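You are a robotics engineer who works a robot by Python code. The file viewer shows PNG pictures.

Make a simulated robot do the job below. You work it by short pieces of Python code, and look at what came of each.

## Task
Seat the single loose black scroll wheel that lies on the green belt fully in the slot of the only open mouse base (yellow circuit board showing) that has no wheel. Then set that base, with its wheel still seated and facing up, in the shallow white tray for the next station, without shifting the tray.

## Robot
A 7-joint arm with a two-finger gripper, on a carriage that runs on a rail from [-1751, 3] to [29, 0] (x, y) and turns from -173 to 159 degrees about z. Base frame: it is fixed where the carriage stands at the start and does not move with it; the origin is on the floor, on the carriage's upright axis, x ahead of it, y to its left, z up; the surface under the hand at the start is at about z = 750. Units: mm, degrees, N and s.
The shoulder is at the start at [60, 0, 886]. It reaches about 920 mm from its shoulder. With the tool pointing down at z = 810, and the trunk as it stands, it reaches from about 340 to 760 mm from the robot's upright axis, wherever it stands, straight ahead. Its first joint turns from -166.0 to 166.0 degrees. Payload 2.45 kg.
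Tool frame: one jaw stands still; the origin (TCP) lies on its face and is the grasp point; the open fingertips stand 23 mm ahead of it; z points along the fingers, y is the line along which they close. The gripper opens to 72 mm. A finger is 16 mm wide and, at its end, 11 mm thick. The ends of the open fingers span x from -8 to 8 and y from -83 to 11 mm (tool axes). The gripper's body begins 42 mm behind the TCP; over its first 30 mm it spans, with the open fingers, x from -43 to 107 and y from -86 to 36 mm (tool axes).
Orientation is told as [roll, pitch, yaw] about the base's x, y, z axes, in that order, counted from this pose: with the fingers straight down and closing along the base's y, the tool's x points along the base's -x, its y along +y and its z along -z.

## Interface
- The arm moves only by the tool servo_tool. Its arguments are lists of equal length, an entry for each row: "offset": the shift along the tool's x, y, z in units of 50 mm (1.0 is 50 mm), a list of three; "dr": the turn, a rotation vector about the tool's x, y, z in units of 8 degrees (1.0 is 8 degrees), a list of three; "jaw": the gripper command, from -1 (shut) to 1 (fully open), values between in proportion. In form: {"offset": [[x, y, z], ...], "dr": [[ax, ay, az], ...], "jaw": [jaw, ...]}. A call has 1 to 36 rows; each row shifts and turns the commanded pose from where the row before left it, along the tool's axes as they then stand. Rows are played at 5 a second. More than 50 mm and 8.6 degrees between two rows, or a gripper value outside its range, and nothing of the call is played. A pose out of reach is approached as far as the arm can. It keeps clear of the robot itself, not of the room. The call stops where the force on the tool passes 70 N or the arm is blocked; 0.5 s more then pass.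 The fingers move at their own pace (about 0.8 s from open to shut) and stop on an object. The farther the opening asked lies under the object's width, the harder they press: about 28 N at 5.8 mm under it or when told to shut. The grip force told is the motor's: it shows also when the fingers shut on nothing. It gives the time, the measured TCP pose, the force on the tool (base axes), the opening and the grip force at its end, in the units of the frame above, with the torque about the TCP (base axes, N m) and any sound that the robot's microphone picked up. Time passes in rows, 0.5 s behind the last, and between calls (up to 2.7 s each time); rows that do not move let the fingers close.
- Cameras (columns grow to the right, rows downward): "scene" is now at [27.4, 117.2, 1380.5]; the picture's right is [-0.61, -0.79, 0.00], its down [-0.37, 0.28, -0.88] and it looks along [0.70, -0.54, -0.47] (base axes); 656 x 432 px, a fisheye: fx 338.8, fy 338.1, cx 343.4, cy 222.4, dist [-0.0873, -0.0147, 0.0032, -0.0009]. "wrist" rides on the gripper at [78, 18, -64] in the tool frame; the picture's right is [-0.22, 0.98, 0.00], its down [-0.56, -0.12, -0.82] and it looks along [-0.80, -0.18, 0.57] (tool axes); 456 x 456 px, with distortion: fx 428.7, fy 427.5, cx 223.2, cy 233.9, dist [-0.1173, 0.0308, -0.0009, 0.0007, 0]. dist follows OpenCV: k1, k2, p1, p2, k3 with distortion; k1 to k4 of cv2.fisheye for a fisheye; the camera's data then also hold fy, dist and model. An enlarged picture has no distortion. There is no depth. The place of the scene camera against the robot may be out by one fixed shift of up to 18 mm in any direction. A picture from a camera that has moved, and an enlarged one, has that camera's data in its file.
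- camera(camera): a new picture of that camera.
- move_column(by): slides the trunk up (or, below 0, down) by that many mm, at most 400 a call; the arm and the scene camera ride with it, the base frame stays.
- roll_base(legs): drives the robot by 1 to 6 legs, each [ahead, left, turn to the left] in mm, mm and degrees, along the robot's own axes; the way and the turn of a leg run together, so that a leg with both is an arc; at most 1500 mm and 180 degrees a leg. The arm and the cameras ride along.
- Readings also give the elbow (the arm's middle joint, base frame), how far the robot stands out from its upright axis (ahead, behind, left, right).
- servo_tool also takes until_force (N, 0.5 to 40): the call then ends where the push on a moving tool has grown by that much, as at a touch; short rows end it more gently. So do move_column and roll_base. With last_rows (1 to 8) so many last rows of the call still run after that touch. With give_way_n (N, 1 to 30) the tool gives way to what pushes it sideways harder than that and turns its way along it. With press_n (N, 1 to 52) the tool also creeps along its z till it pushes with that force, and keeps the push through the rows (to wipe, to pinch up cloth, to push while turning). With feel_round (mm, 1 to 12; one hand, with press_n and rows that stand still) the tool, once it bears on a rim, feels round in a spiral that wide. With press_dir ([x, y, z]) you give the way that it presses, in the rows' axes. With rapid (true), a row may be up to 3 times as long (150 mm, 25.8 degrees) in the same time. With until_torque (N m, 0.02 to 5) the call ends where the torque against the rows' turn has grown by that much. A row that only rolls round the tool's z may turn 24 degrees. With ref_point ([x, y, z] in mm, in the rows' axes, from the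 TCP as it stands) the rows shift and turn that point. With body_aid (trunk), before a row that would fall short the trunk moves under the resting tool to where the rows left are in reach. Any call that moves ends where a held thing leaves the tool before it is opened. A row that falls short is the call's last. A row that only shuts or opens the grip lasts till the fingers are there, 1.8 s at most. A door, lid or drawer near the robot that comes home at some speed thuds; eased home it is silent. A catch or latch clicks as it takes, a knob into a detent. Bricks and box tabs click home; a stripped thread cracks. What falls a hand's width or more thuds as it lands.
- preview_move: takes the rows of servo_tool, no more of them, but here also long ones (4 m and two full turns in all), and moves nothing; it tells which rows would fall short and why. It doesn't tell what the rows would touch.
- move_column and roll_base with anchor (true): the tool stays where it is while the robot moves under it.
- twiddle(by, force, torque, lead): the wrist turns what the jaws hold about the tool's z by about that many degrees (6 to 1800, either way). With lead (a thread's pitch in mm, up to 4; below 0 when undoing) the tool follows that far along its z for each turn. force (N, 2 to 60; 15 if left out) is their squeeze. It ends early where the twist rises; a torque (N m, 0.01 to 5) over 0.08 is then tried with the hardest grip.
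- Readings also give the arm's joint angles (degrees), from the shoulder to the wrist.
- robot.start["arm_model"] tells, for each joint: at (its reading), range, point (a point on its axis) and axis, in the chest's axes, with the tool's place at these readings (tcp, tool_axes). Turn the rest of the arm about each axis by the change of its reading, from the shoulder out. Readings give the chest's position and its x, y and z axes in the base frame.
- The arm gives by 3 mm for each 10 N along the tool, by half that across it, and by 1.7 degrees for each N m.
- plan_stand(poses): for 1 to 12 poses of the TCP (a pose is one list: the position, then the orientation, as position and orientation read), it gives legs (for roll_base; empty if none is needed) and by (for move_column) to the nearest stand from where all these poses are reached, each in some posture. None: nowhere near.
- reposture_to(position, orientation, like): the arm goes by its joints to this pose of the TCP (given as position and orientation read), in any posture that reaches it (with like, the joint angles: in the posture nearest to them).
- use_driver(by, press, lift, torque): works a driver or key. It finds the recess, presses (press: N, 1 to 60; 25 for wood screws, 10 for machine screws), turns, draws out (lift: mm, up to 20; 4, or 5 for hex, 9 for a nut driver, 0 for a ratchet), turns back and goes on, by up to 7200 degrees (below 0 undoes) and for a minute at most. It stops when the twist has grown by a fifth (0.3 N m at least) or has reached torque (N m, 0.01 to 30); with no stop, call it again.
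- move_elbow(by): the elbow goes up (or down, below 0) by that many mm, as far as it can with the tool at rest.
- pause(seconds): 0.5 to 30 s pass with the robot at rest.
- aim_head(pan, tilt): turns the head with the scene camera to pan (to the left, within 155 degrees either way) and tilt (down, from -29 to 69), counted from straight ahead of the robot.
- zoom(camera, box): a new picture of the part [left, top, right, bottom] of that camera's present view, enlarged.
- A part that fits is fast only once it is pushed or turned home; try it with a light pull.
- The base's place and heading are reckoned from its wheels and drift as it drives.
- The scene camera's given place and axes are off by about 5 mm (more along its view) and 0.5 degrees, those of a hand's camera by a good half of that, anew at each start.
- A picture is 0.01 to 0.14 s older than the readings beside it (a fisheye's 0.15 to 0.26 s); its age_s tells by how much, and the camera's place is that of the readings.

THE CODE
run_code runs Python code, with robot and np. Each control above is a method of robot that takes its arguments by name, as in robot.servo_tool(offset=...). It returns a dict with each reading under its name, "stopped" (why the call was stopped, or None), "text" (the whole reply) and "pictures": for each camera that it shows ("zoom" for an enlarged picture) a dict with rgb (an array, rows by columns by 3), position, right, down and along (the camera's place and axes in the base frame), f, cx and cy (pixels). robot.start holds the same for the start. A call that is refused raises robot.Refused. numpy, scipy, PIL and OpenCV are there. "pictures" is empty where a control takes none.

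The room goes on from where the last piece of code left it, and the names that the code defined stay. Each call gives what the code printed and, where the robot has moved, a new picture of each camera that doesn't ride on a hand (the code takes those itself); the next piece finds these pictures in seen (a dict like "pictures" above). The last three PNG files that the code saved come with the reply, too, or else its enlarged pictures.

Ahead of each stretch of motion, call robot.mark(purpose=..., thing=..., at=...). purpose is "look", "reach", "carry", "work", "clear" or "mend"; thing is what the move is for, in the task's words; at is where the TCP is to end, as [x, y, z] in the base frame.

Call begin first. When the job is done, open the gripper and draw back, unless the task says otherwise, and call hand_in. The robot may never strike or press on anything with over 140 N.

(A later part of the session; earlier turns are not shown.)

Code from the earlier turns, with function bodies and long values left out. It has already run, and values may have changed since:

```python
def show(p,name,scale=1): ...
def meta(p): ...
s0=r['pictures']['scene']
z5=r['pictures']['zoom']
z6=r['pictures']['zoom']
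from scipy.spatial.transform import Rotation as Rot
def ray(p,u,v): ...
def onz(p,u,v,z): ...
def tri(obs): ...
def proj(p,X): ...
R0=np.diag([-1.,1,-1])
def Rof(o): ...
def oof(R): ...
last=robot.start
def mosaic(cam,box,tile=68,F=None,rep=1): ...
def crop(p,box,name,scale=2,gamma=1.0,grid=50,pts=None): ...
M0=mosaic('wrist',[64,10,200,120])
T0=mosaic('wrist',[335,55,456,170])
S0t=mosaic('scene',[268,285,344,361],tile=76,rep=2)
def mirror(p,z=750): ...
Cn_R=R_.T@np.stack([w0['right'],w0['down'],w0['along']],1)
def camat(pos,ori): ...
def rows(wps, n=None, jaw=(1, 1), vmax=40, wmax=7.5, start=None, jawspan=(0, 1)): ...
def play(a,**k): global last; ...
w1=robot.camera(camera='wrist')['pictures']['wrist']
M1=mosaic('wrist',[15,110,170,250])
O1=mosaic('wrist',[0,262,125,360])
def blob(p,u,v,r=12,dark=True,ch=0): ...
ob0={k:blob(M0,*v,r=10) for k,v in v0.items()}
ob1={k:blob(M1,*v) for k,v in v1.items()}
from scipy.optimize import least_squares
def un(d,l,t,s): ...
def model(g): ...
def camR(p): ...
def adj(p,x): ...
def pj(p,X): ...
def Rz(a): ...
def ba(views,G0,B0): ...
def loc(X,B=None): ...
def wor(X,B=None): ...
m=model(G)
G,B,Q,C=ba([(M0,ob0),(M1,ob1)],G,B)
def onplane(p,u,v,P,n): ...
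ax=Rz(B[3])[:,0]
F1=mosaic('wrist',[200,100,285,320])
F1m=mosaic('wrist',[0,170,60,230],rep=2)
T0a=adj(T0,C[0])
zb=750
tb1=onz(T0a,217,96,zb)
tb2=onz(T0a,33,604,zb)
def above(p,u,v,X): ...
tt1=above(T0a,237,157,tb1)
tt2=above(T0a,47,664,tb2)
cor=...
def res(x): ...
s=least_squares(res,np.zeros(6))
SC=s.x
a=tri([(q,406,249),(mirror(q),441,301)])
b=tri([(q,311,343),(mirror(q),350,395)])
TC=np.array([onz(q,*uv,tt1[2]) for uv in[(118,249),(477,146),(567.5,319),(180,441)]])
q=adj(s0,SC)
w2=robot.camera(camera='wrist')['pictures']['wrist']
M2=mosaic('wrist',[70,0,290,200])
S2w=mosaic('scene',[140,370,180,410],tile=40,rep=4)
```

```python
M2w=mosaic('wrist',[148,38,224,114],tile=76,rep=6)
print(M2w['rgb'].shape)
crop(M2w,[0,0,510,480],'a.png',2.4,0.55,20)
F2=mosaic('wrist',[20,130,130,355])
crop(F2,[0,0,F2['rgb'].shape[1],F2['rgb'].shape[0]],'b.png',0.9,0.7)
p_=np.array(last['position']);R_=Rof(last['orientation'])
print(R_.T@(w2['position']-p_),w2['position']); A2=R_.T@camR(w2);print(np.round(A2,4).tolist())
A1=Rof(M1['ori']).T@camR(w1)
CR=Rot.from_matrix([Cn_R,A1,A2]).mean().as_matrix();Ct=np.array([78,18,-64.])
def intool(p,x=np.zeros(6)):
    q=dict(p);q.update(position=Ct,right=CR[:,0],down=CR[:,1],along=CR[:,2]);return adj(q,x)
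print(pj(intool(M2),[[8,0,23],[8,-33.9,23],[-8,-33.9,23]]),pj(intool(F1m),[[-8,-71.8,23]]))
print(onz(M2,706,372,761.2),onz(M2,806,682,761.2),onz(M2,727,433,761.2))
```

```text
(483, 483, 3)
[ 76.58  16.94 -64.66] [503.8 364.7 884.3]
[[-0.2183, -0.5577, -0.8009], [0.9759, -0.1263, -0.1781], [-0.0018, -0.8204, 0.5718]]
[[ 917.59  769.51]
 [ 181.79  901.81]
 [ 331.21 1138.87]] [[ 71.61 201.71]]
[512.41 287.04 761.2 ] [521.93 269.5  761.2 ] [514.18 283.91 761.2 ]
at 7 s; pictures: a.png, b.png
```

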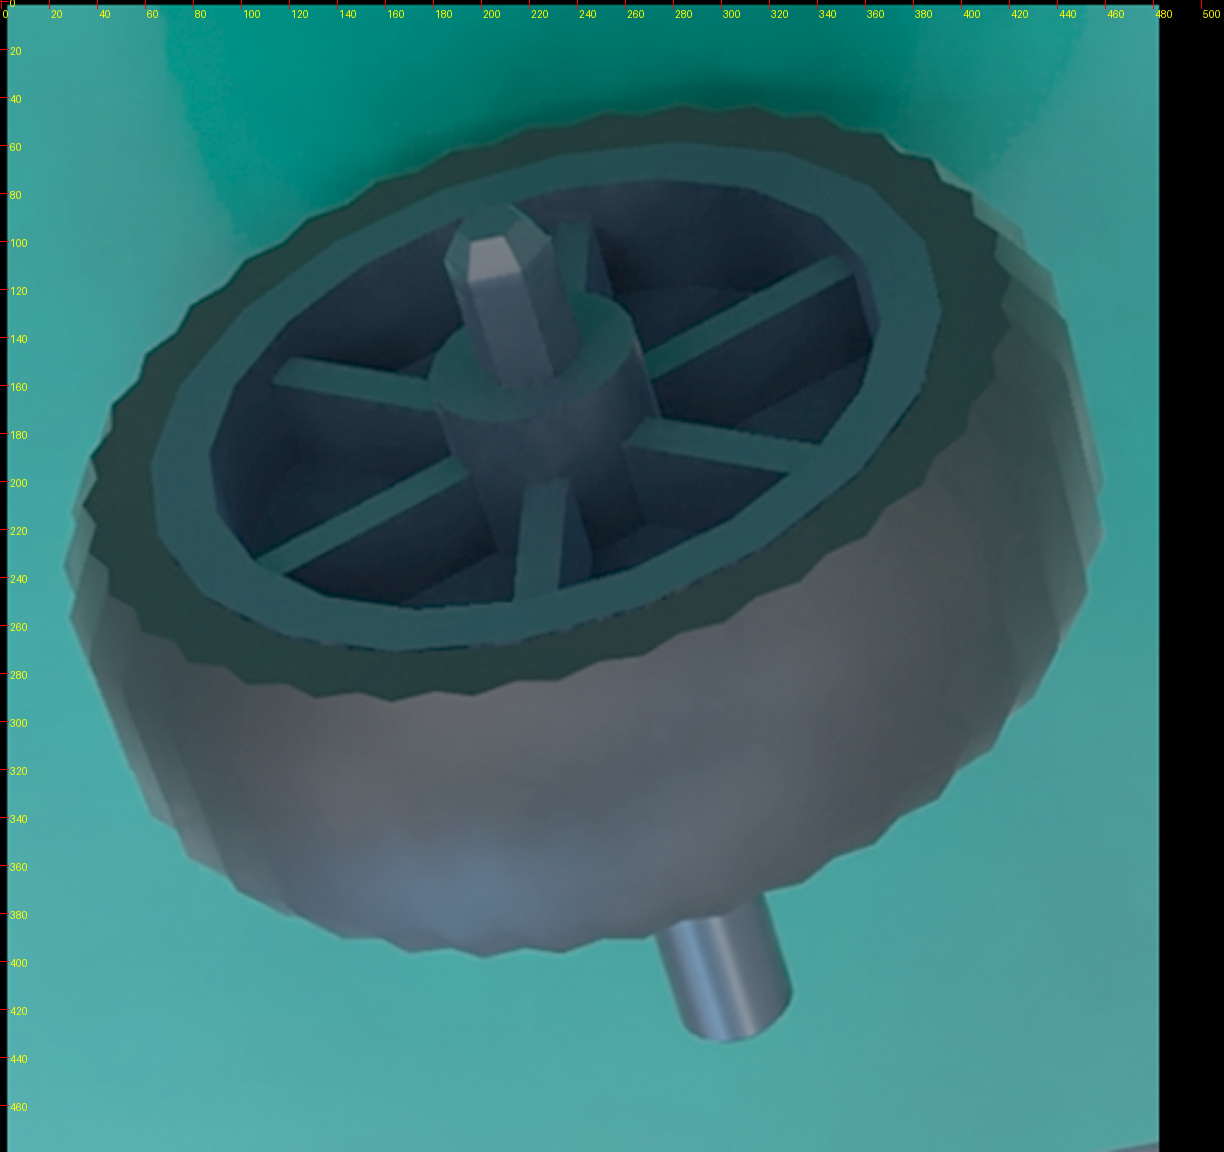

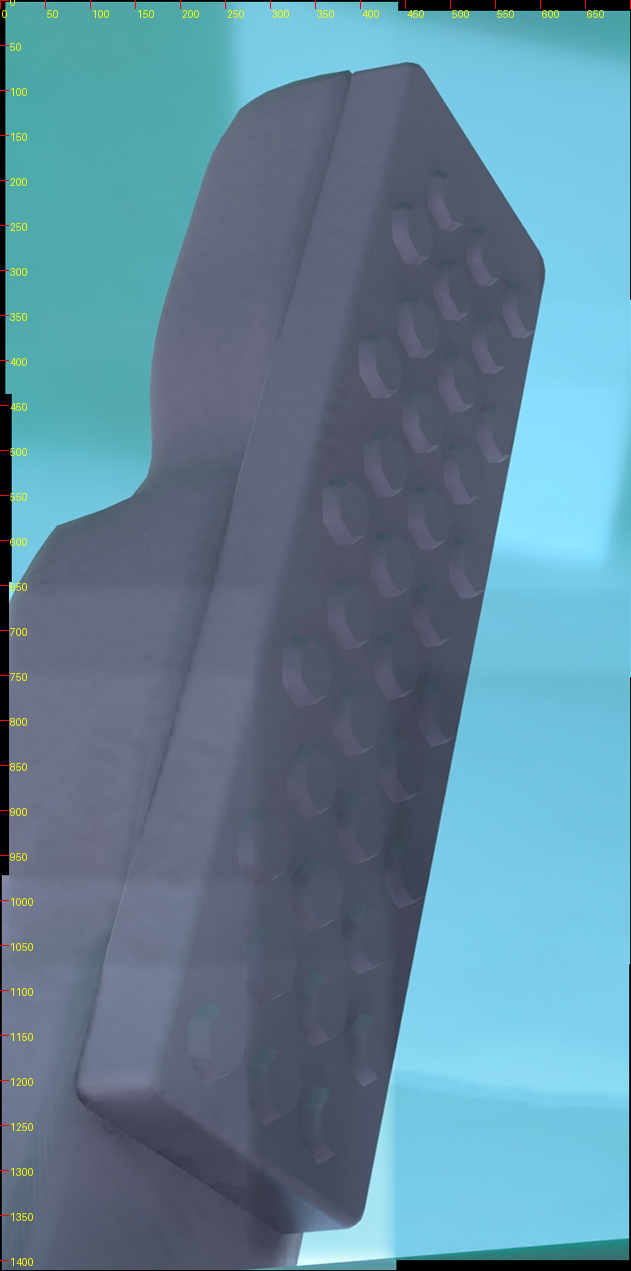

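```python
def res(x):
    e,zr,w=x[6:9]
    L=[(M2,(938,748),(w,e,23)),(M2,(175,889),(w,-33.9-e,23)),(M2,(316,1112),(-w,-33.9-e,23)),(F1m,(57,182),(-w,-71.8-e,23)),
       (F2,(466,65),(w,-33.9-e,23)),(F2,(608,290),(-w,-33.9-e,23)),(F2,(400,1365),(-w,-33.9-e,zr)),(F2,(172,1208),(w,-33.9-e,zr)),(F1,(109,87),(w,e,23)),(F1,(100,1268),(w,e,zr))]
    return np.concatenate([(pj(intool(p,x[:6]),X)[0]-uv)/2 for p,uv,X in L]+[x[:3]/3,x[3:6]/0.3,[(w-8)/0.3,(e-.3)/.3]])
s=least_squares(res,np.r_[np.zeros(6),.3,-20,8]);HE=s.x[:6];print(s.x,s.fun,np.sqrt(np.diag(np.linalg.inv(s.jac.T@s.jac))))
teeth=[(392,701),(474,696),(558,680),(643,655),(724,622),(799,583),(868,535),(925,484),(968,431),(997,378),(1012,325),(1012,275),(998,233),(972,192),(935,159),(883,132),(824,115),(756,105),(684,105),(607,112),(529,128),(451,151),(376,181),(306,218),(244,261),(189,306),(146,355),(112,405),(90,456),(82,505),(88,552),(107,596),(141,632),(188,662),(246,685),(316,698)]
U=lambda L,l=0,t=0,s=2.4:(np.array(L,float)+.5)/s-.5+[l,t]
# wheel frame: origin at centre of the stub-side face, x toward the long axle
def WR(x): return Rot.from_euler('xyz',x[3:6],degrees=True).as_matrix()
def wpts(x,P): return (np.atleast_2d(P)@WR(x).T)@R0+x[:3]   # into tool frame
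def ringp(t,r,ang): ang=np.radians(np.atleast_1d(ang));return np.stack([np.full(len(ang),t),r*np.sin(ang),r*np.cos(ang)],1)
q=intool(M2w,HE);RF=10.5
def res(x):
    tt,ts,tr,tl,tf=x[6:11]
    return np.concatenate([(pj(q,wpts(x,ringp(0,RF,np.arange(36)*10)))-U(teeth)).ravel(),
      (pj(q,wpts(x,[[tt,0,0],[ts,0,0],[tr,0,0],[tl,0,0]]))-U([(490,219),(498.5,250),(529,357),(739,1008)])).ravel()])
s=least_squares(res,np.r_[4,-15,60,0,0,0,-4.5,-3.7,-.8,16,7]);print(s.x,np.sqrt(np.mean(s.fun**2)),s.fun[-8:]);W2=s.x[:6].copy()
far=U([(411,952),(484,958),(563,953),(644,938),(803,883),(874,843),(939,799),(993,749),(1034,697)])
for k in(-2,-1,0,1,2):
    s2=least_squares(lambda y:(pj(q,wpts(W2,ringp(y[0],y[1],(np.array([-1,0,1,2,4,5,6,7,8])+k)*10)))-far).ravel(),[7,10.5]);print(k,s2.x,s2.cost)
def inwheel(q,W,uv,t):
    n=wpts(W,[1,0,0])[0]-W[:3];X=onplane(q,*uv,wpts(W,[t,0,0])[0],n);return ((X-W[:3])@R0)@WR(W)
for nm,uv,t in [('hex',(445,262),s.x[7]),('hex',(467,282),s.x[7]),('hex',(522,272),s.x[7]),('hex',(552,238),s.x[7]),('hub',(430,385),s.x[8]),('hub',(632,330),s.x[8]),('hub',(500,422),s.x[8]),('long',(685,1025),s.x[9]),('long',(793,992),s.x[9]),('long',(725,1043),s.x[9])]:
    X=inwheel(q,W2,U(uv),t);print(nm,X,np.hypot(X[1],X[2]))
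```

```text
[ -0.92  -0.27  -0.97  -0.12   0.09   0.15   0.69 -31.5    7.55] [ 0.02 -0.34 -0.51 -0.27  0.37  1.1  -0.21 -0.52 -0.01 -0.27  0.37  0.1  -0.47 -0.26  0.61  0.36  0.02  0.16 -0.2  -0.05 -0.31 -0.09 -0.32 -0.41
  0.29  0.49 -1.51  1.3 ] [0.36 0.2  0.47 0.08 0.13 0.13 0.07 0.24 0.06]
[  3.43 -11.78  56.73  15.12   0.21  -0.93  -4.12  -3.4   -0.87  16.61   7.  ] 0.36124854440088744 [-0.7   0.22 -0.18  0.06  1.16 -0.37  0.07 -0.02]
-2 [7.91 8.35] 15973.919584353793
-1 [ 6.72 10.16] 4530.604812371406
0 [ 6.6  10.45] 0.4056252327998939
1 [7.49 9.35] 3728.3810096820716
2 [8.79 7.65] 11643.658334391908
hex [-3.4  -1.12  0.35] 1.1741866312242037
hex [-3.4  -0.36  1.1 ] 1.1529427812849664
hex [-3.4   0.83  0.81] 1.1583056765437811
hex [-3.4   1.13 -0.36] 1.1901872043592556
hub [-0.87 -2.1   0.92] 2.2951189650966435
hub [-0.87  2.09 -0.82] 2.2462571853937847
hub [-0.87  0.01  2.3 ] 2.300761163854703
long [16.61 -1.21  0.62] 1.356560155122972
long [16.61  1.21 -0.58] 1.3414532628802593
long [16.61  0.02  1.25] 1.2494036252018812
at 7 s; pictures: none, as the robot has not moved
```

```python
for nm,a,b in [('hookE',(670,138),(303,85)),('hookK',(790,299),(531,73)),('clipE',(225,274),(323,480)),('clipK',(534,611),(803,461)),('batK',(447,652),(811,543)),('rimstepE',(243,210),(296,421)),('rimstepK',(650,547),(802,322))]:
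    X,e=tri([(Q[0],*a),(Q[1],*b)]);print(nm,loc(X),e)
def rel(d,rv=(0,0,0),n=None,jaw=None,vmax=25,ease=True,hold=0):
    # straight move by d (mm) and turn rv (deg), both in the present tool axes
    d=np.array(d,float);rv=np.array(rv,float)
    if n is None: n=max(2,int(np.ceil(1.5*max(np.linalg.norm(d)/vmax,np.linalg.norm(rv)/7))))
    t=np.linspace(0,1,n+1);u=3*t**2-2*t**3 if ease else t
    off=[(Rot.from_rotvec(rv*a,degrees=True).as_matrix().T@d*(b-a)/50).tolist() for a,b in zip(u[:-1],u[1:])]+[[0,0,0]]*hold
    dr=[(rv*(b-a)/8).tolist() for a,b in zip(u[:-1],u[1:])]+[[0,0,0]]*hold
    j=np.full(n+hold,jaw) if np.isscalar(jaw) else np.r_[np.linspace(jaw[0],jaw[1],n+1)[1:],[jaw[1]]*hold]
    return dict(offset=off,dr=dr,jaw=[float(v) for v in j])
play(rel([0,0.3,29],[0,0,0.9],n=5,jaw=-0.05))
w3=robot.camera(camera='wrist')['pictures']['wrist'];show(w3,'w.png',2)
M3w=mosaic('wrist',[120,70,228,175],rep=3)
crop(M3w,[0,0,M3w['rgb'].shape[1],M3w['rgb'].shape[0]],'a.png',1.7,0.55,50);print(w3['position'])
```

```text
hookE [-6.8  18.77 -0.67] [0.1, 0.1]
hookK [16.93 18.93 -0.56] [0.09, 0.09]
clipE [-23.68 -34.51   4.69] [0.11, 0.11]
clipK [ 33.48 -35.1    4.31] [0.16, 0.16]
batK [ 31.68 -48.73   5.47] [0.03, 0.03]
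rimstepE [-26.48 -30.01  -0.81] [0.19, 0.19]
rimstepK [ 36.55 -18.18  -1.15] [0.03, 0.03]
t: 8.7
position: [528.4, 287.5, 791.4]
orientation: [0.0, -0.1, -62.0]
ft_force: [0.4, 0.4, 0.7]
torque: [-0.01, -0.02, 0.01]
finger_gap: 33.9
grip_force: 0.0
joint angles: [-33.0, 40.1, -2.0, 94.3, -12.5, 53.2, 78.3]
elbow: [303.2, 155.6, 1173.3]
joints allow a turn about the tool's z of: [200.0, -280.0]
trunk travel left (down, up): [-369.0, 221.0]
robot x, y, heading: [-1.2, 1.6, 0.1]
stands out: [587.0, 1962.0, 393.0, 218.0]
chest position: [-0.2, 0.4, 886.0]
chest axes: [[1.0, 0.0, -0.0001], [0.0, 1.0, -0.0001], [0.0001, 0.0001, 1.0]]
head pan, tilt: [-37.7, 27.8]
[505.9 365.2 855.1]
at 9 s; pictures: scene, w.png, a.png
```

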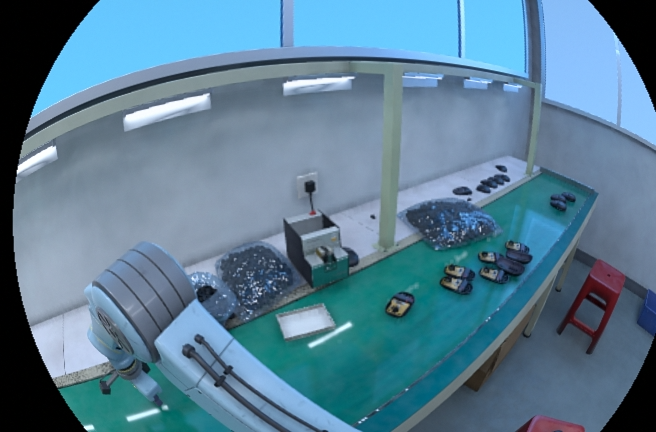

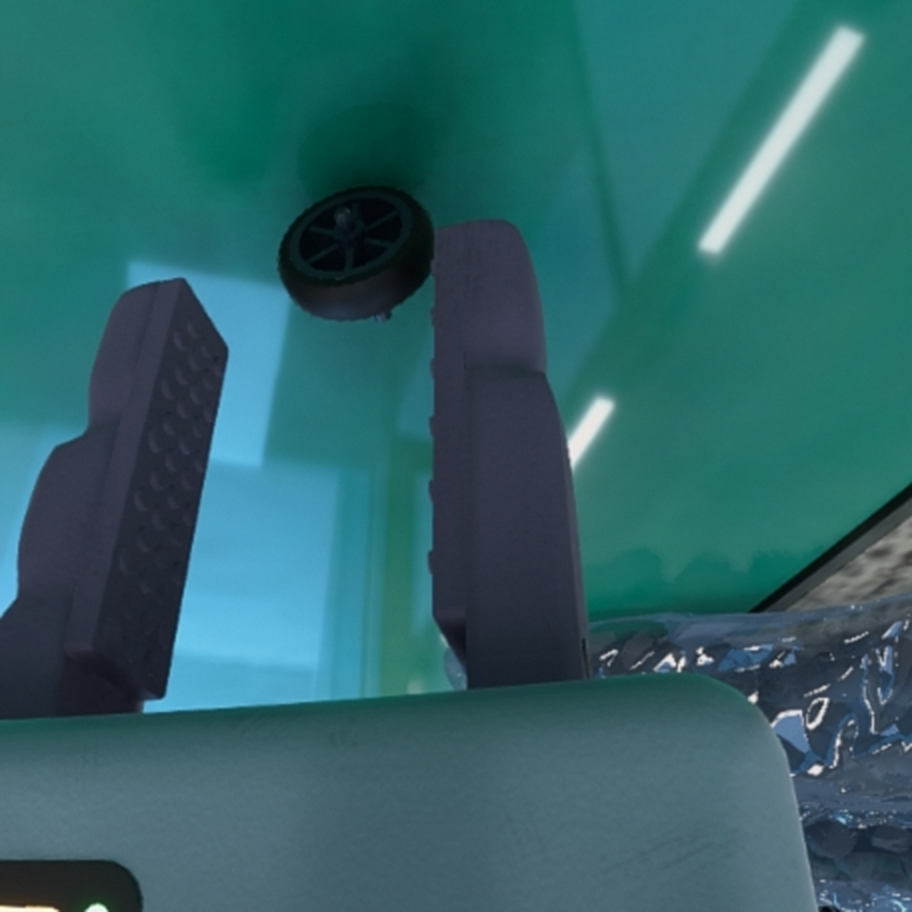

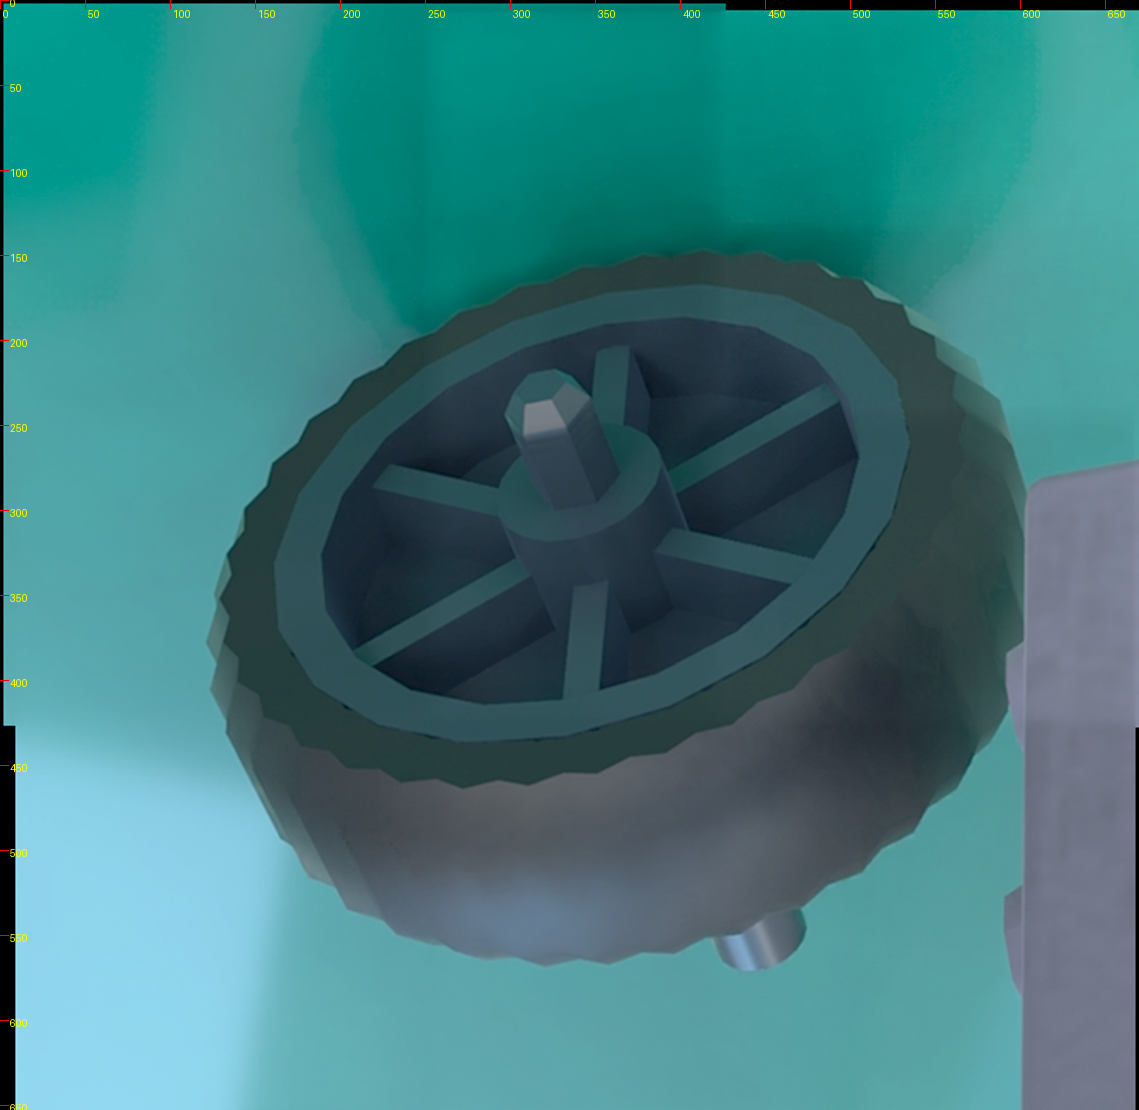

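```python
from scipy import ndimage as ndi
def edge_search(p,P,N,rng,sig=0.9):
    if '_g' not in p: p['_g']=ndi.gaussian_filter(255*(p['rgb'].astype(np.float32)/255)**1.0,(sig,sig,0))
    im=p['_g'];s=np.arange(-rng-1,rng+1.01,.25);T=np.stack([-N[:,1],N[:,0]],1)
    prof=0
    for k in(-1.5,0,1.5):
        XY=P[:,None]+k*T[:,None]+s[None,:,None]*N[:,None]
        prof=prof+np.stack([ndi.map_coordinates(im[...,c],[XY[...,1],XY[...,0]],order=1,mode='nearest') for c in range(3)],-1)/3
    g=np.linalg.norm(prof[:,8:]-prof[:,:-8],axis=2)/2;ss=s[4:-4]
    i=g.argmax(1);gm=g.max(1)
    w=np.clip(g-0.7*gm[:,None],0,None)*(abs(ss[None]-ss[i][:,None])<2);d=(w*ss).sum(1)/np.maximum(w.sum(1),1e-9)
    H,W=im.shape[:2]
    ok=(i>0)&(i<len(ss)-1)&(P[:,0]>8)&(P[:,1]>8)&(P[:,0]<W-8)&(P[:,1]<H-8)
    return P+d[:,None]*N,gm*ok
def segs(V,fr):
    A,Bq=V[:-1],V[1:];return np.concatenate([A+(Bq-A)*f for f in fr]),np.concatenate([Bq-A for f in fr])
WS0=np.array([10.25,6.6,8.8,7.5,0.,0.,0.,2.3,-.87])  # valley r, width, ring outer r, ring inner r, ring spin, t outer, t inner, hub r, hub t
def wheel_edges(ws,spin):
    ang=np.arange(73)*5.;r=np.where(np.arange(73)%2,ws[0],RF)
    L=[segs(ringp(0,r,ang),(.3,.5,.7))]
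    k0=int(round(spin/10))*2;k=np.arange(k0-8,k0+13);L.append(segs(ringp(ws[1],np.where(k%2,ws[0],RF),k*5.),(.3,.5,.7)))
    a20=np.arange(21)*18.+ws[4]
    L.append(segs(ringp(ws[5],ws[2],a20),(.15,.3,.5,.7,.85)));L.append(segs(ringp(ws[6],ws[3],a20),(.15,.3,.5,.7,.85)))
    L.append(segs(ringp(ws[8],ws[7],np.arange(37)*10.),(.5,)))
    return np.concatenate([l[0] for l in L]),np.concatenate([l[1] for l in L])
def fit_wheel(p,W,ws,free=False,rngs=(6,3,2,2),name=None):
    q=intool(p,HE);x=np.r_[W,ws] if free else np.array(W,float);spin=W[3]
    def f(x):
        X,D=wheel_edges(x[6:] if free else ws,spin);P=pj(q,wpts(x,X));return P,pj(q,wpts(x,X+D*.01))-P
    for rg in rngs:
        P,T=f(x);T/=np.linalg.norm(T,axis=1)[:,None];N=np.stack([T[:,1],-T[:,0]],1)
        E,g=edge_search(p,P,N,rg);w=np.clip((g-1)/3,0,1)
        s=least_squares(lambda x:((f(x)[0]-E)*N).sum(1)*w,x,loss='cauchy',f_scale=max(.4,rg/6));x=s.x
    r=s.fun[w>.5];print('wheel n',len(r),'med',np.median(abs(r)).round(2),x)
    if name:
        P=f(x)[0];l,t=P.min(0)-40;r_,b=P.max(0)+40;crop(p,[l,t,r_,b],name,1100/(r_-l),.55,50,P)
    return x
q=intool(M2w,HE)
for uv in [(150,462),(207,599),(397,651),(942,310),(787,153),(209,453),(413,608),(880,318),(752,189)]:
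    X=inwheel(q,W2,U(uv),0);print(np.hypot(X[1],X[2]).round(2),(np.degrees(np.arctan2(X[1],X[2]))%18).round(1),end=' | ')
X=inwheel(q,W2,U((150,462)),0);WS0[2]=np.hypot(X[1],X[2]);WS0[4]=np.degrees(np.arctan2(X[1],X[2]))%18
X=inwheel(q,W2,U((209,453)),0);WS0[3]=np.hypot(X[1],X[2]);print()
x2=fit_wheel(M2w,W2,WS0,True,name='a.png')
q=intool(M3w,HE)
t3=U([(464,788),(529,786),(597,773),(666,753),(401,782),(345,768),(704,249),(762,253),(272,463),(244,508)],s=1.7)
s=least_squares(lambda x:(pj(q,wpts(x,ringp(0,RF,np.array([0,1,2,3,-1,-2,18,17,25,26])*10)))-t3).ravel(),W2-[0,0,29,0,0,0]);print(s.x,s.cost)
x3=fit_wheel(M3w,s.x,x2[6:],True,name='b.png')
```

```text
8.99 13.6 | 8.92 15.3 | 8.83 15.0 | 8.9 16.1 | 9.04 15.6 | 7.62 14.0 | 7.41 13.5 | 7.53 17.4 | 7.66 15.3 | 
wheel n 489 med 0.07 [  3.32 -11.85  56.92  15.13   0.31  -0.97  10.21   6.59   8.94   7.58  14.97  -0.1   -0.09   2.31  -0.89]
[  9.03 -10.37  22.94  12.13  -3.86   2.39] 258.2215786529328
wheel n 408 med 0.08 [  4.48 -12.15  28.96  15.04   0.28   0.1   10.21   7.66   8.93   7.58  14.98  -0.1   -0.09   2.3   -0.88]
at 9 s; pictures: a.png, b.png
```

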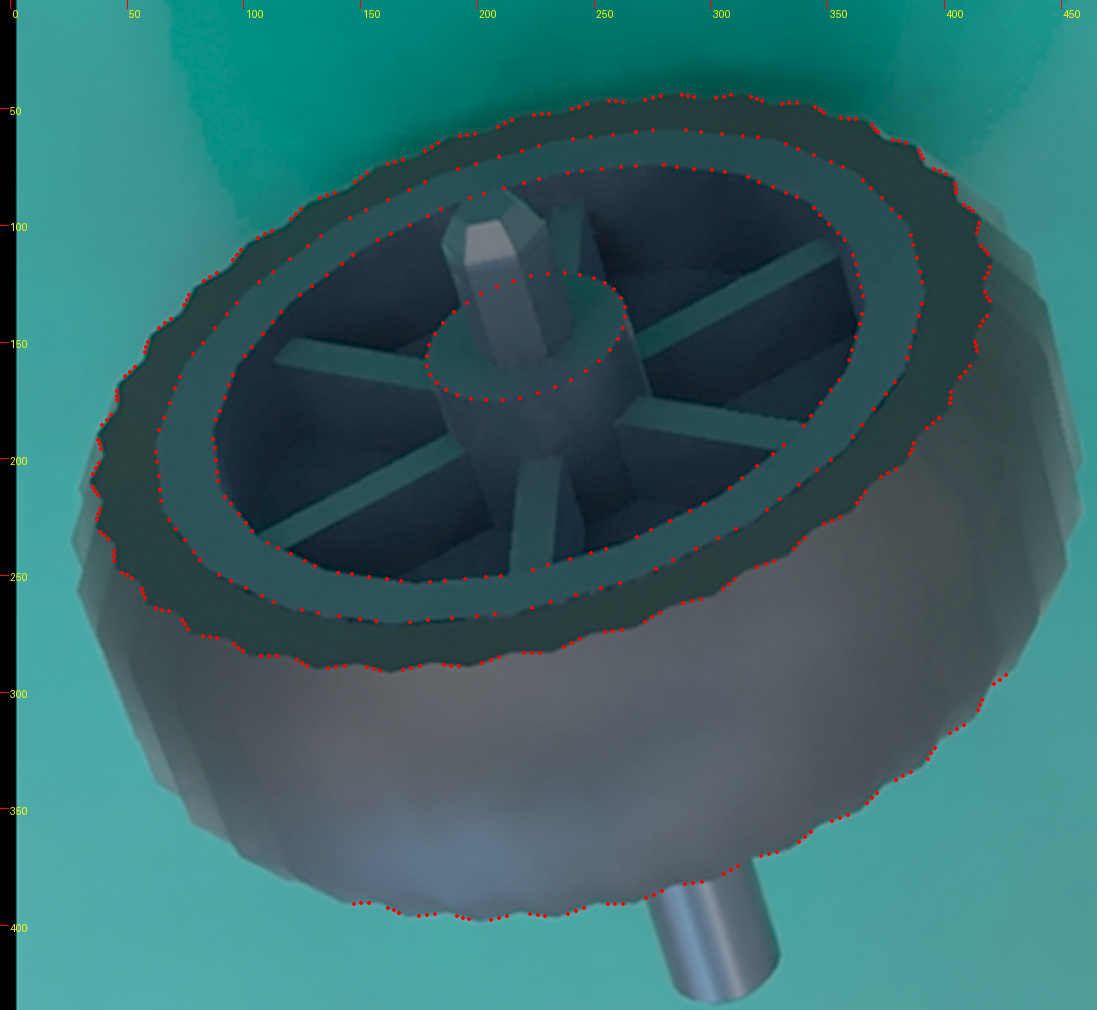

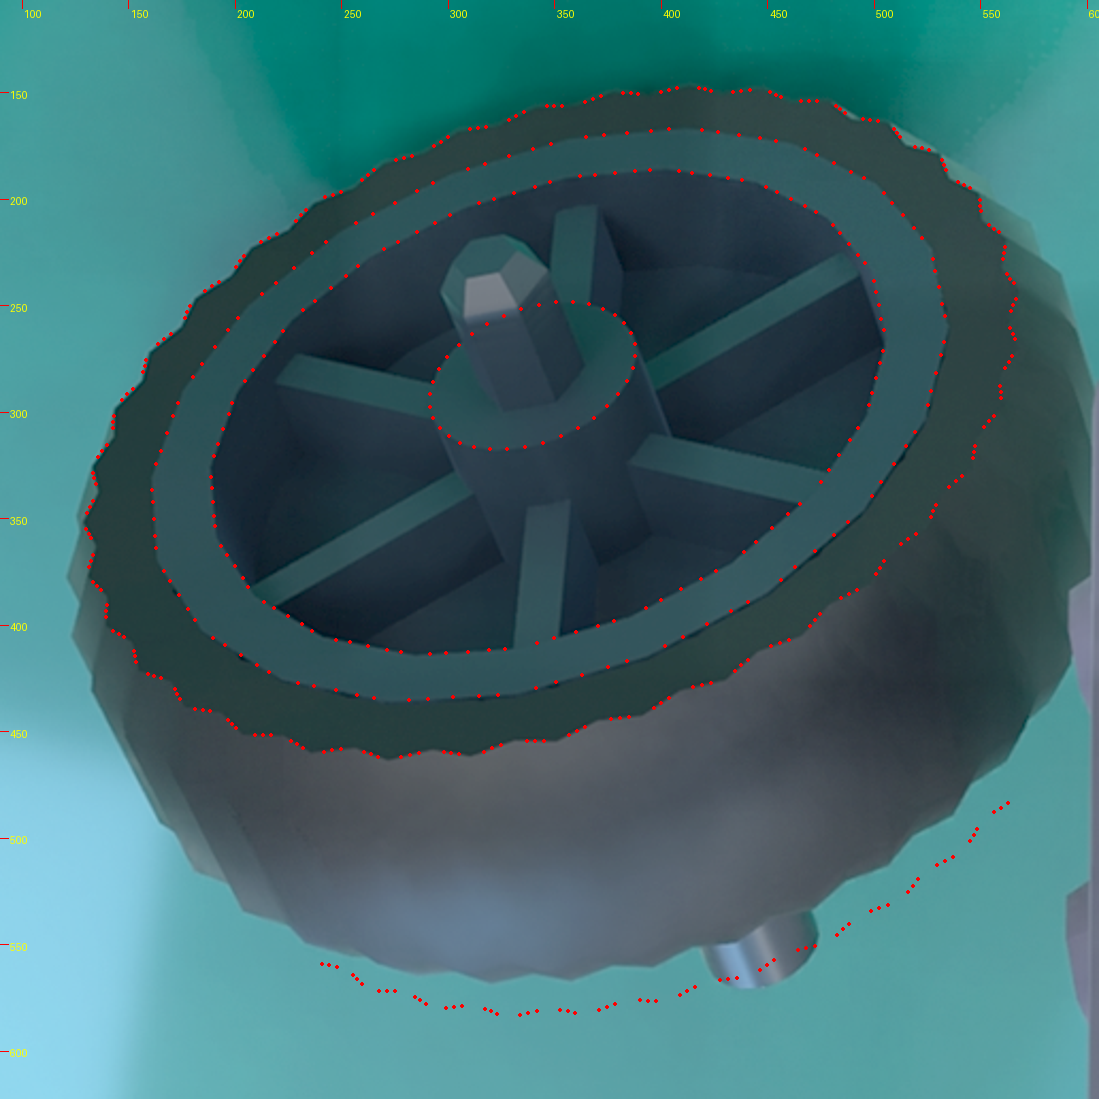

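```python
WS=x2[6:].copy();W2=x2[:6].copy();W3=fit_wheel(M3w,x3[:6],WS)
m=model(G);ex={'btnE':(-10.39,10.4,4.95),'btnK':(20.34,10.45,5.05),'dpi':(5.97,-17.03,4.56),'cap':(26.32,-31.63,3.28),'chip':(7.99,-29.22,3.5),'post1':(-8.88,-68.3,-.95),'post2':(18.88,-68.3,-.95)}
m.update({k:np.array(v) for k,v in ex.items()})
O1t=intool(O1,HE)
def bp(x,P): return (np.atleast_2d(P)@WR(x).T)@R0+x[:3]
for ob in [dict(v1=(410,85),v2=(306,91),v3=(217,86),v4=(325,117),btnE=(487,120),btnK=(540.5,206),dpi=(354,165.5),cap=(311,215),chip=(287,167),post2=(92,175),post1=(21,97)),
           dict(v1=(581,254),v2=(490,262),v3=(413,261),v4=(508,283),btnE=(648.5,284),btnK=(700.5,352),dpi=(535,324),cap=(501.5,365),chip=(477.5,326.5),post2=(310,336),post1=(244,274.5))]:
    for k in ob:
        if k[0]=='v': ob[k]=blob(O1,*ob[k],r=8)
    X=np.array([m[k] for k in ob]);uv=np.array(list(ob.values()),float)
    s=least_squares(lambda x:(pj(O1t,bp(x,X))-uv).ravel(),[-150,-200,140,0,0,0]);xb=s.x;print('base',xb,np.sqrt(np.mean(s.fun**2)))
    best=None
    for sp in (10,13.3,16.6):
        W=np.r_[bp(xb,[1.2,0,7.3])[0],sp,xb[4],xb[5]]
        x=fit_wheel(O1,W,WS,rngs=(4,3,2,1.5,1.5),name='a.png' if ob['v1'][0]<500 else 'b.png')
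        cam=((O1t['position']-xb[:3])@R0)@WR(xb);wl=((x[:3]-xb[:3])@R0)@WR(xb)
        sc=(7.3-cam[2])/(wl[2]-cam[2]);print('   scale',round(sc,4),cam+sc*(wl-cam))
```

```text
wheel n 463 med 0.09 [  4.47 -12.15  28.97  15.05   0.28   0.1 ]
base [-259.5  -221.43  143.48   -0.23    0.08  -12.44] 0.3094560226586222
wheel n 324 med 0.28 [-256.98 -219.04  133.77    6.04    0.09  -11.69]
   scale 1.0122 [ 1.59 -0.18  7.3 ]
wheel n 310 med 0.16 [-259.03 -220.5   134.87   14.67   -1.07  -12.55]
   scale 1.0066 [ 1.82 -0.28  7.3 ]
wheel n 309 med 0.16 [-258.87 -220.38  134.78   14.78   -0.93  -12.4 ]
   scale 1.007 [ 1.8  -0.27  7.3 ]
base [-322.44 -222.5   142.99   -0.03    0.04   -7.81] 0.4279821740504794
wheel n 330 med 0.22 [-321.57 -221.39  134.41    5.38   -0.97   -7.71]
   scale 1.0064 [ 1.72 -0.2   7.3 ]
wheel n 328 med 0.17 [-321.77 -221.51  134.52   14.83   -0.78   -7.75]
   scale 1.0058 [ 1.7  -0.18  7.3 ]
wheel n 334 med 0.17 [-321.68 -221.45  134.48   14.82   -0.77   -7.71]
   scale 1.0061 [ 1.69 -0.18  7.3 ]
at 9 s; pictures: a.png, b.png
```

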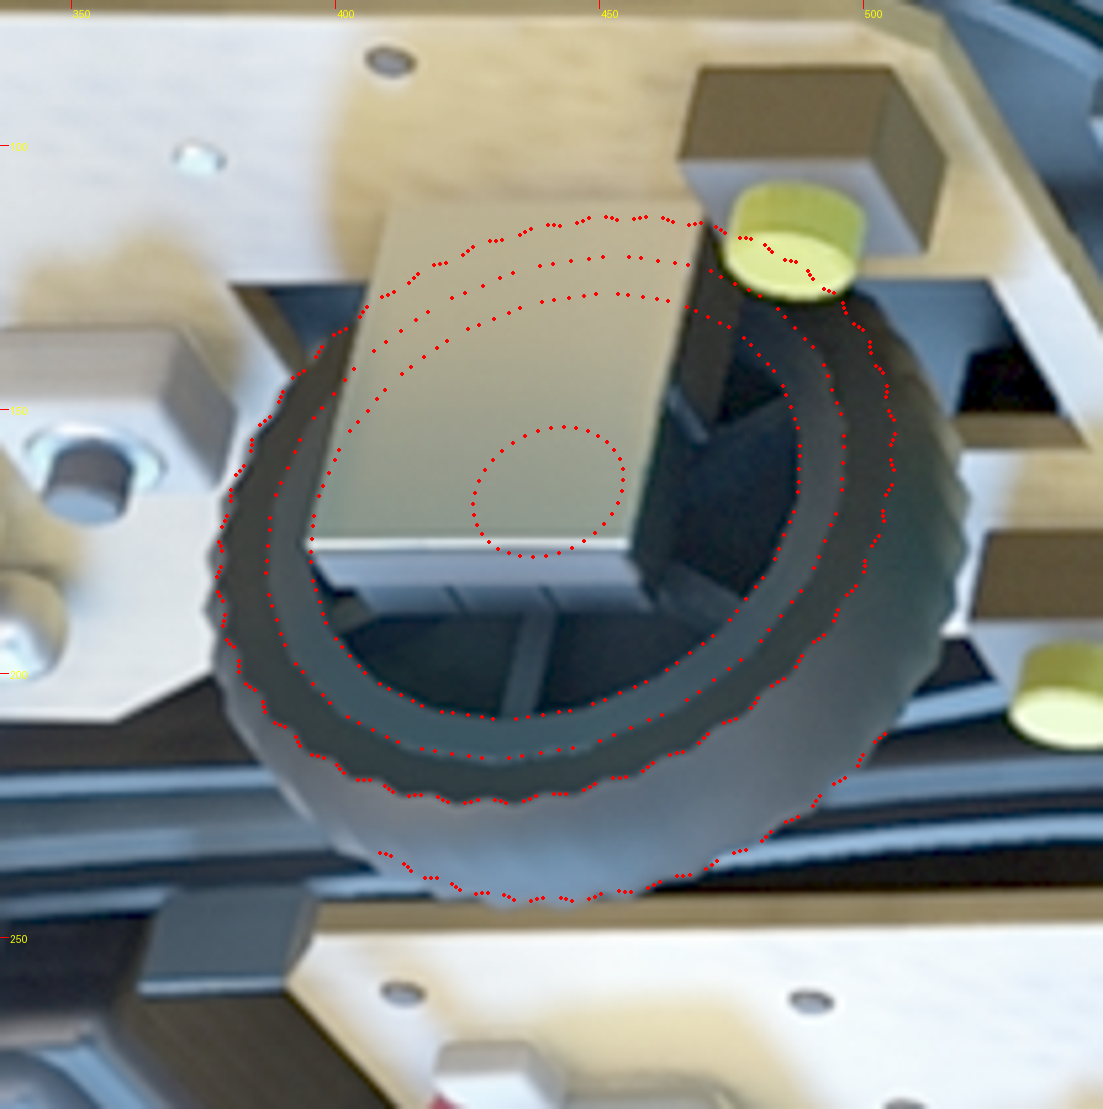

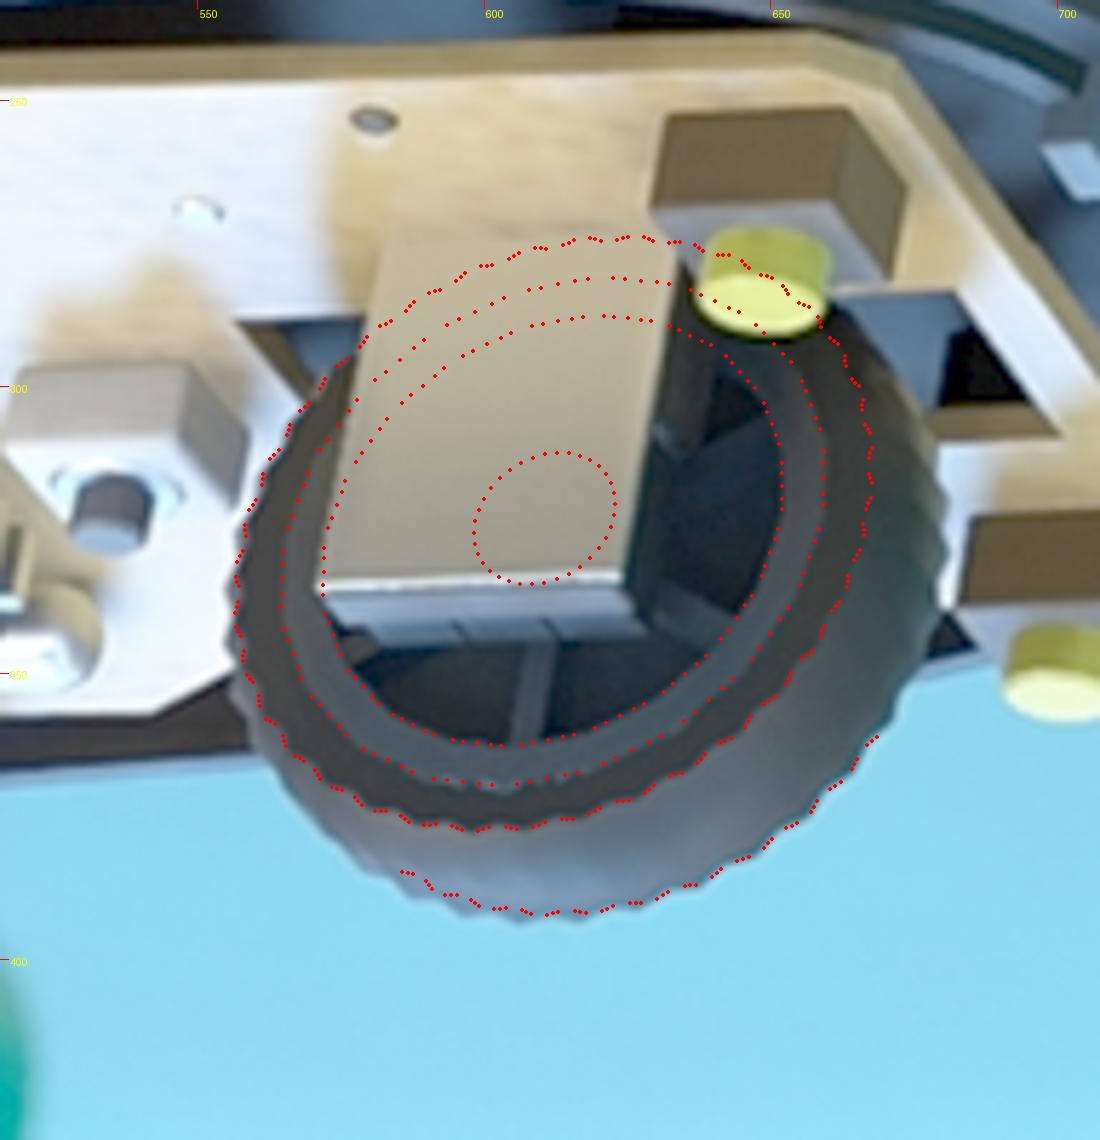

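```python
SW=1.011;RF=10.5*SW;WS=WS*np.array([SW,SW,SW,SW,1,SW,SW,SW,SW]);CAM=intool(M2,HE)['position']
W3[:3]=CAM+SW*(W3[:3]-CAM);print(W3)
J=lambda gap: gap/36-1
play(rel([0.9,-0.5,10.1],n=3,jaw=(-0.05,J(28))))
M4w=mosaic('wrist',[120,90,228,195],rep=2)
def find_wheel(p,W,span=2.0,name='a.png'):
    # coarse search over shifts by edge strength, then the fine fit
    q=intool(p,HE);g=ndi.gaussian_filter(p['rgb'].astype(np.float32),(1.5,1.5,0))
    gy,gx=np.gradient(g,axis=(0,1));X,D=wheel_edges(WS,W[3]);best=(-1,None)
    v=(W[:3]-CAM)/np.linalg.norm(W[:3]-CAM);e1=np.cross(v,[0,0,1]);e1/=np.linalg.norm(e1);e2=np.cross(v,e1)
    T=pj(q,wpts(W,X+D*.01))-pj(q,wpts(W,X));T/=np.linalg.norm(T,axis=1)[:,None];Xt=wpts(W,X)
    for c in(-1.2,0,1.2):
      for a in np.arange(-span,span,.12):
        for b in np.arange(-span,span,.12):
            d=a*e1+b*e2+c*v;P=np.round(pj(q,Xt+d)).astype(int);P=np.clip(P,0,[g.shape[1]-1,g.shape[0]-1])
            sc=np.minimum(np.linalg.norm(gx[P[:,1],P[:,0]]*T[:,1:]-gy[P[:,1],P[:,0]]*T[:,:1],axis=1),6).sum()
            if sc>best[0]: best=(sc,d)
    x=np.array(W,float);x[:3]+=best[1]
    return fit_wheel(p,x,WS,rngs=(6,4,3,2,2),name=name)
W4=find_wheel(M4w,W3-[0.9,-.5,10.1,0,0,0])
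```

```text
[  3.67 -12.48  30.    15.05   0.28   0.1 ]
t: 10.0
position: [526.9, 288.4, 780.9]
orientation: [-0.1, -0.1, -62.0]
ft_force: [0.2, 0.2, 0.2]
torque: [-0.01, -0.03, -0.01]
finger_gap: 26.9
grip_force: 0.1
joint angles: [-33.1, 41.0, -2.0, 94.6, -12.0, 51.7, 78.8]
elbow: [305.1, 159.3, 1169.9]
joints allow a turn about the tool's z of: [200.0, -280.0]
trunk travel left (down, up): [-369.0, 221.0]
robot x, y, heading: [-1.2, 1.6, 0.1]
stands out: [587.0, 1962.0, 394.0, 218.0]
chest position: [-0.2, 0.3, 886.0]
chest axes: [[1.0, 0.0, -0.0001], [0.0, 1.0, -0.0001], [0.0001, 0.0001, 1.0]]
head pan, tilt: [-37.7, 27.8]
wheel n 473 med 0.11 [  2.24 -12.68  19.28  15.09   0.29   0.1 ]
at 10 s; pictures: scene, a.png
```

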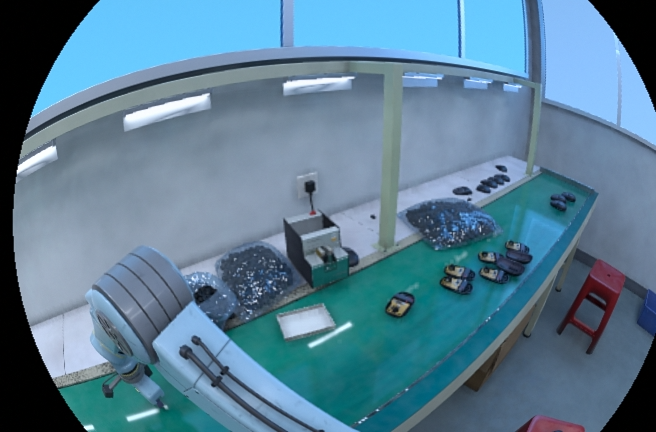

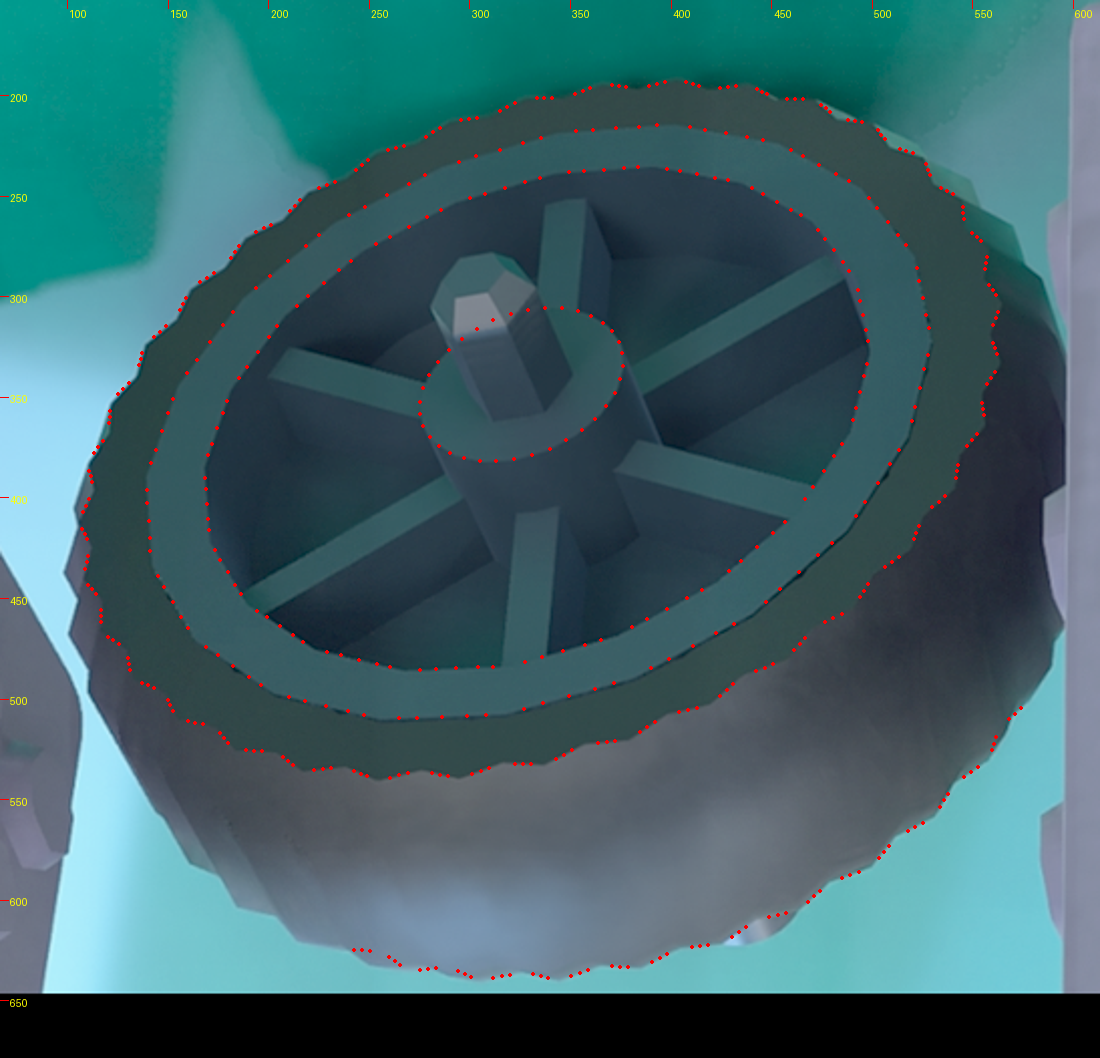

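```python
JG=J(17.5)
play(dict(offset=[[0,-0.7/50,-0.2/50],[0,-0.5/50,-0.1/50],[0,0,0],[0,0,0]],dr=[[0,0,0]]*4,jaw=[J(28),J(24),J(20.8),JG]))
M5w=mosaic('wrist',[120,95,228,203],rep=2)
W5=find_wheel(M5w,W4+[0,1.8,0.3,0,0,0])
```

```text
t: 11.4
position: [525.1, 289.1, 781.7]
orientation: [0.0, 0.0, -62.0]
ft_force: [0.9, 0.3, 0.2]
mean force: [-0.15, -0.15, 0.55]
torque: [-0.06, 0.0, 0.0]
finger_gap: 21.6
grip_force: 16.4
joint angles: [-33.2, 40.8, -2.0, 95.0, -11.9, 51.6, 78.9]
elbow: [306.3, 161.9, 1170.0]
joints allow a turn about the tool's z of: [200.0, -280.0]
trunk travel left (down, up): [-369.0, 221.0]
robot x, y, heading: [-1.2, 1.6, 0.1]
stands out: [585.0, 1962.0, 394.0, 219.0]
chest position: [-0.3, 0.3, 886.0]
chest axes: [[1.0, 0.0, 0.0], [0.0, 1.0, 0.0], [0.0, 0.0, 1.0]]
head pan, tilt: [-37.7, 27.8]
wheel n 444 med 0.22 [  1.83 -11.04  20.21  12.7   -0.23   0.68]
at 11 s; pictures: scene, a.png
```

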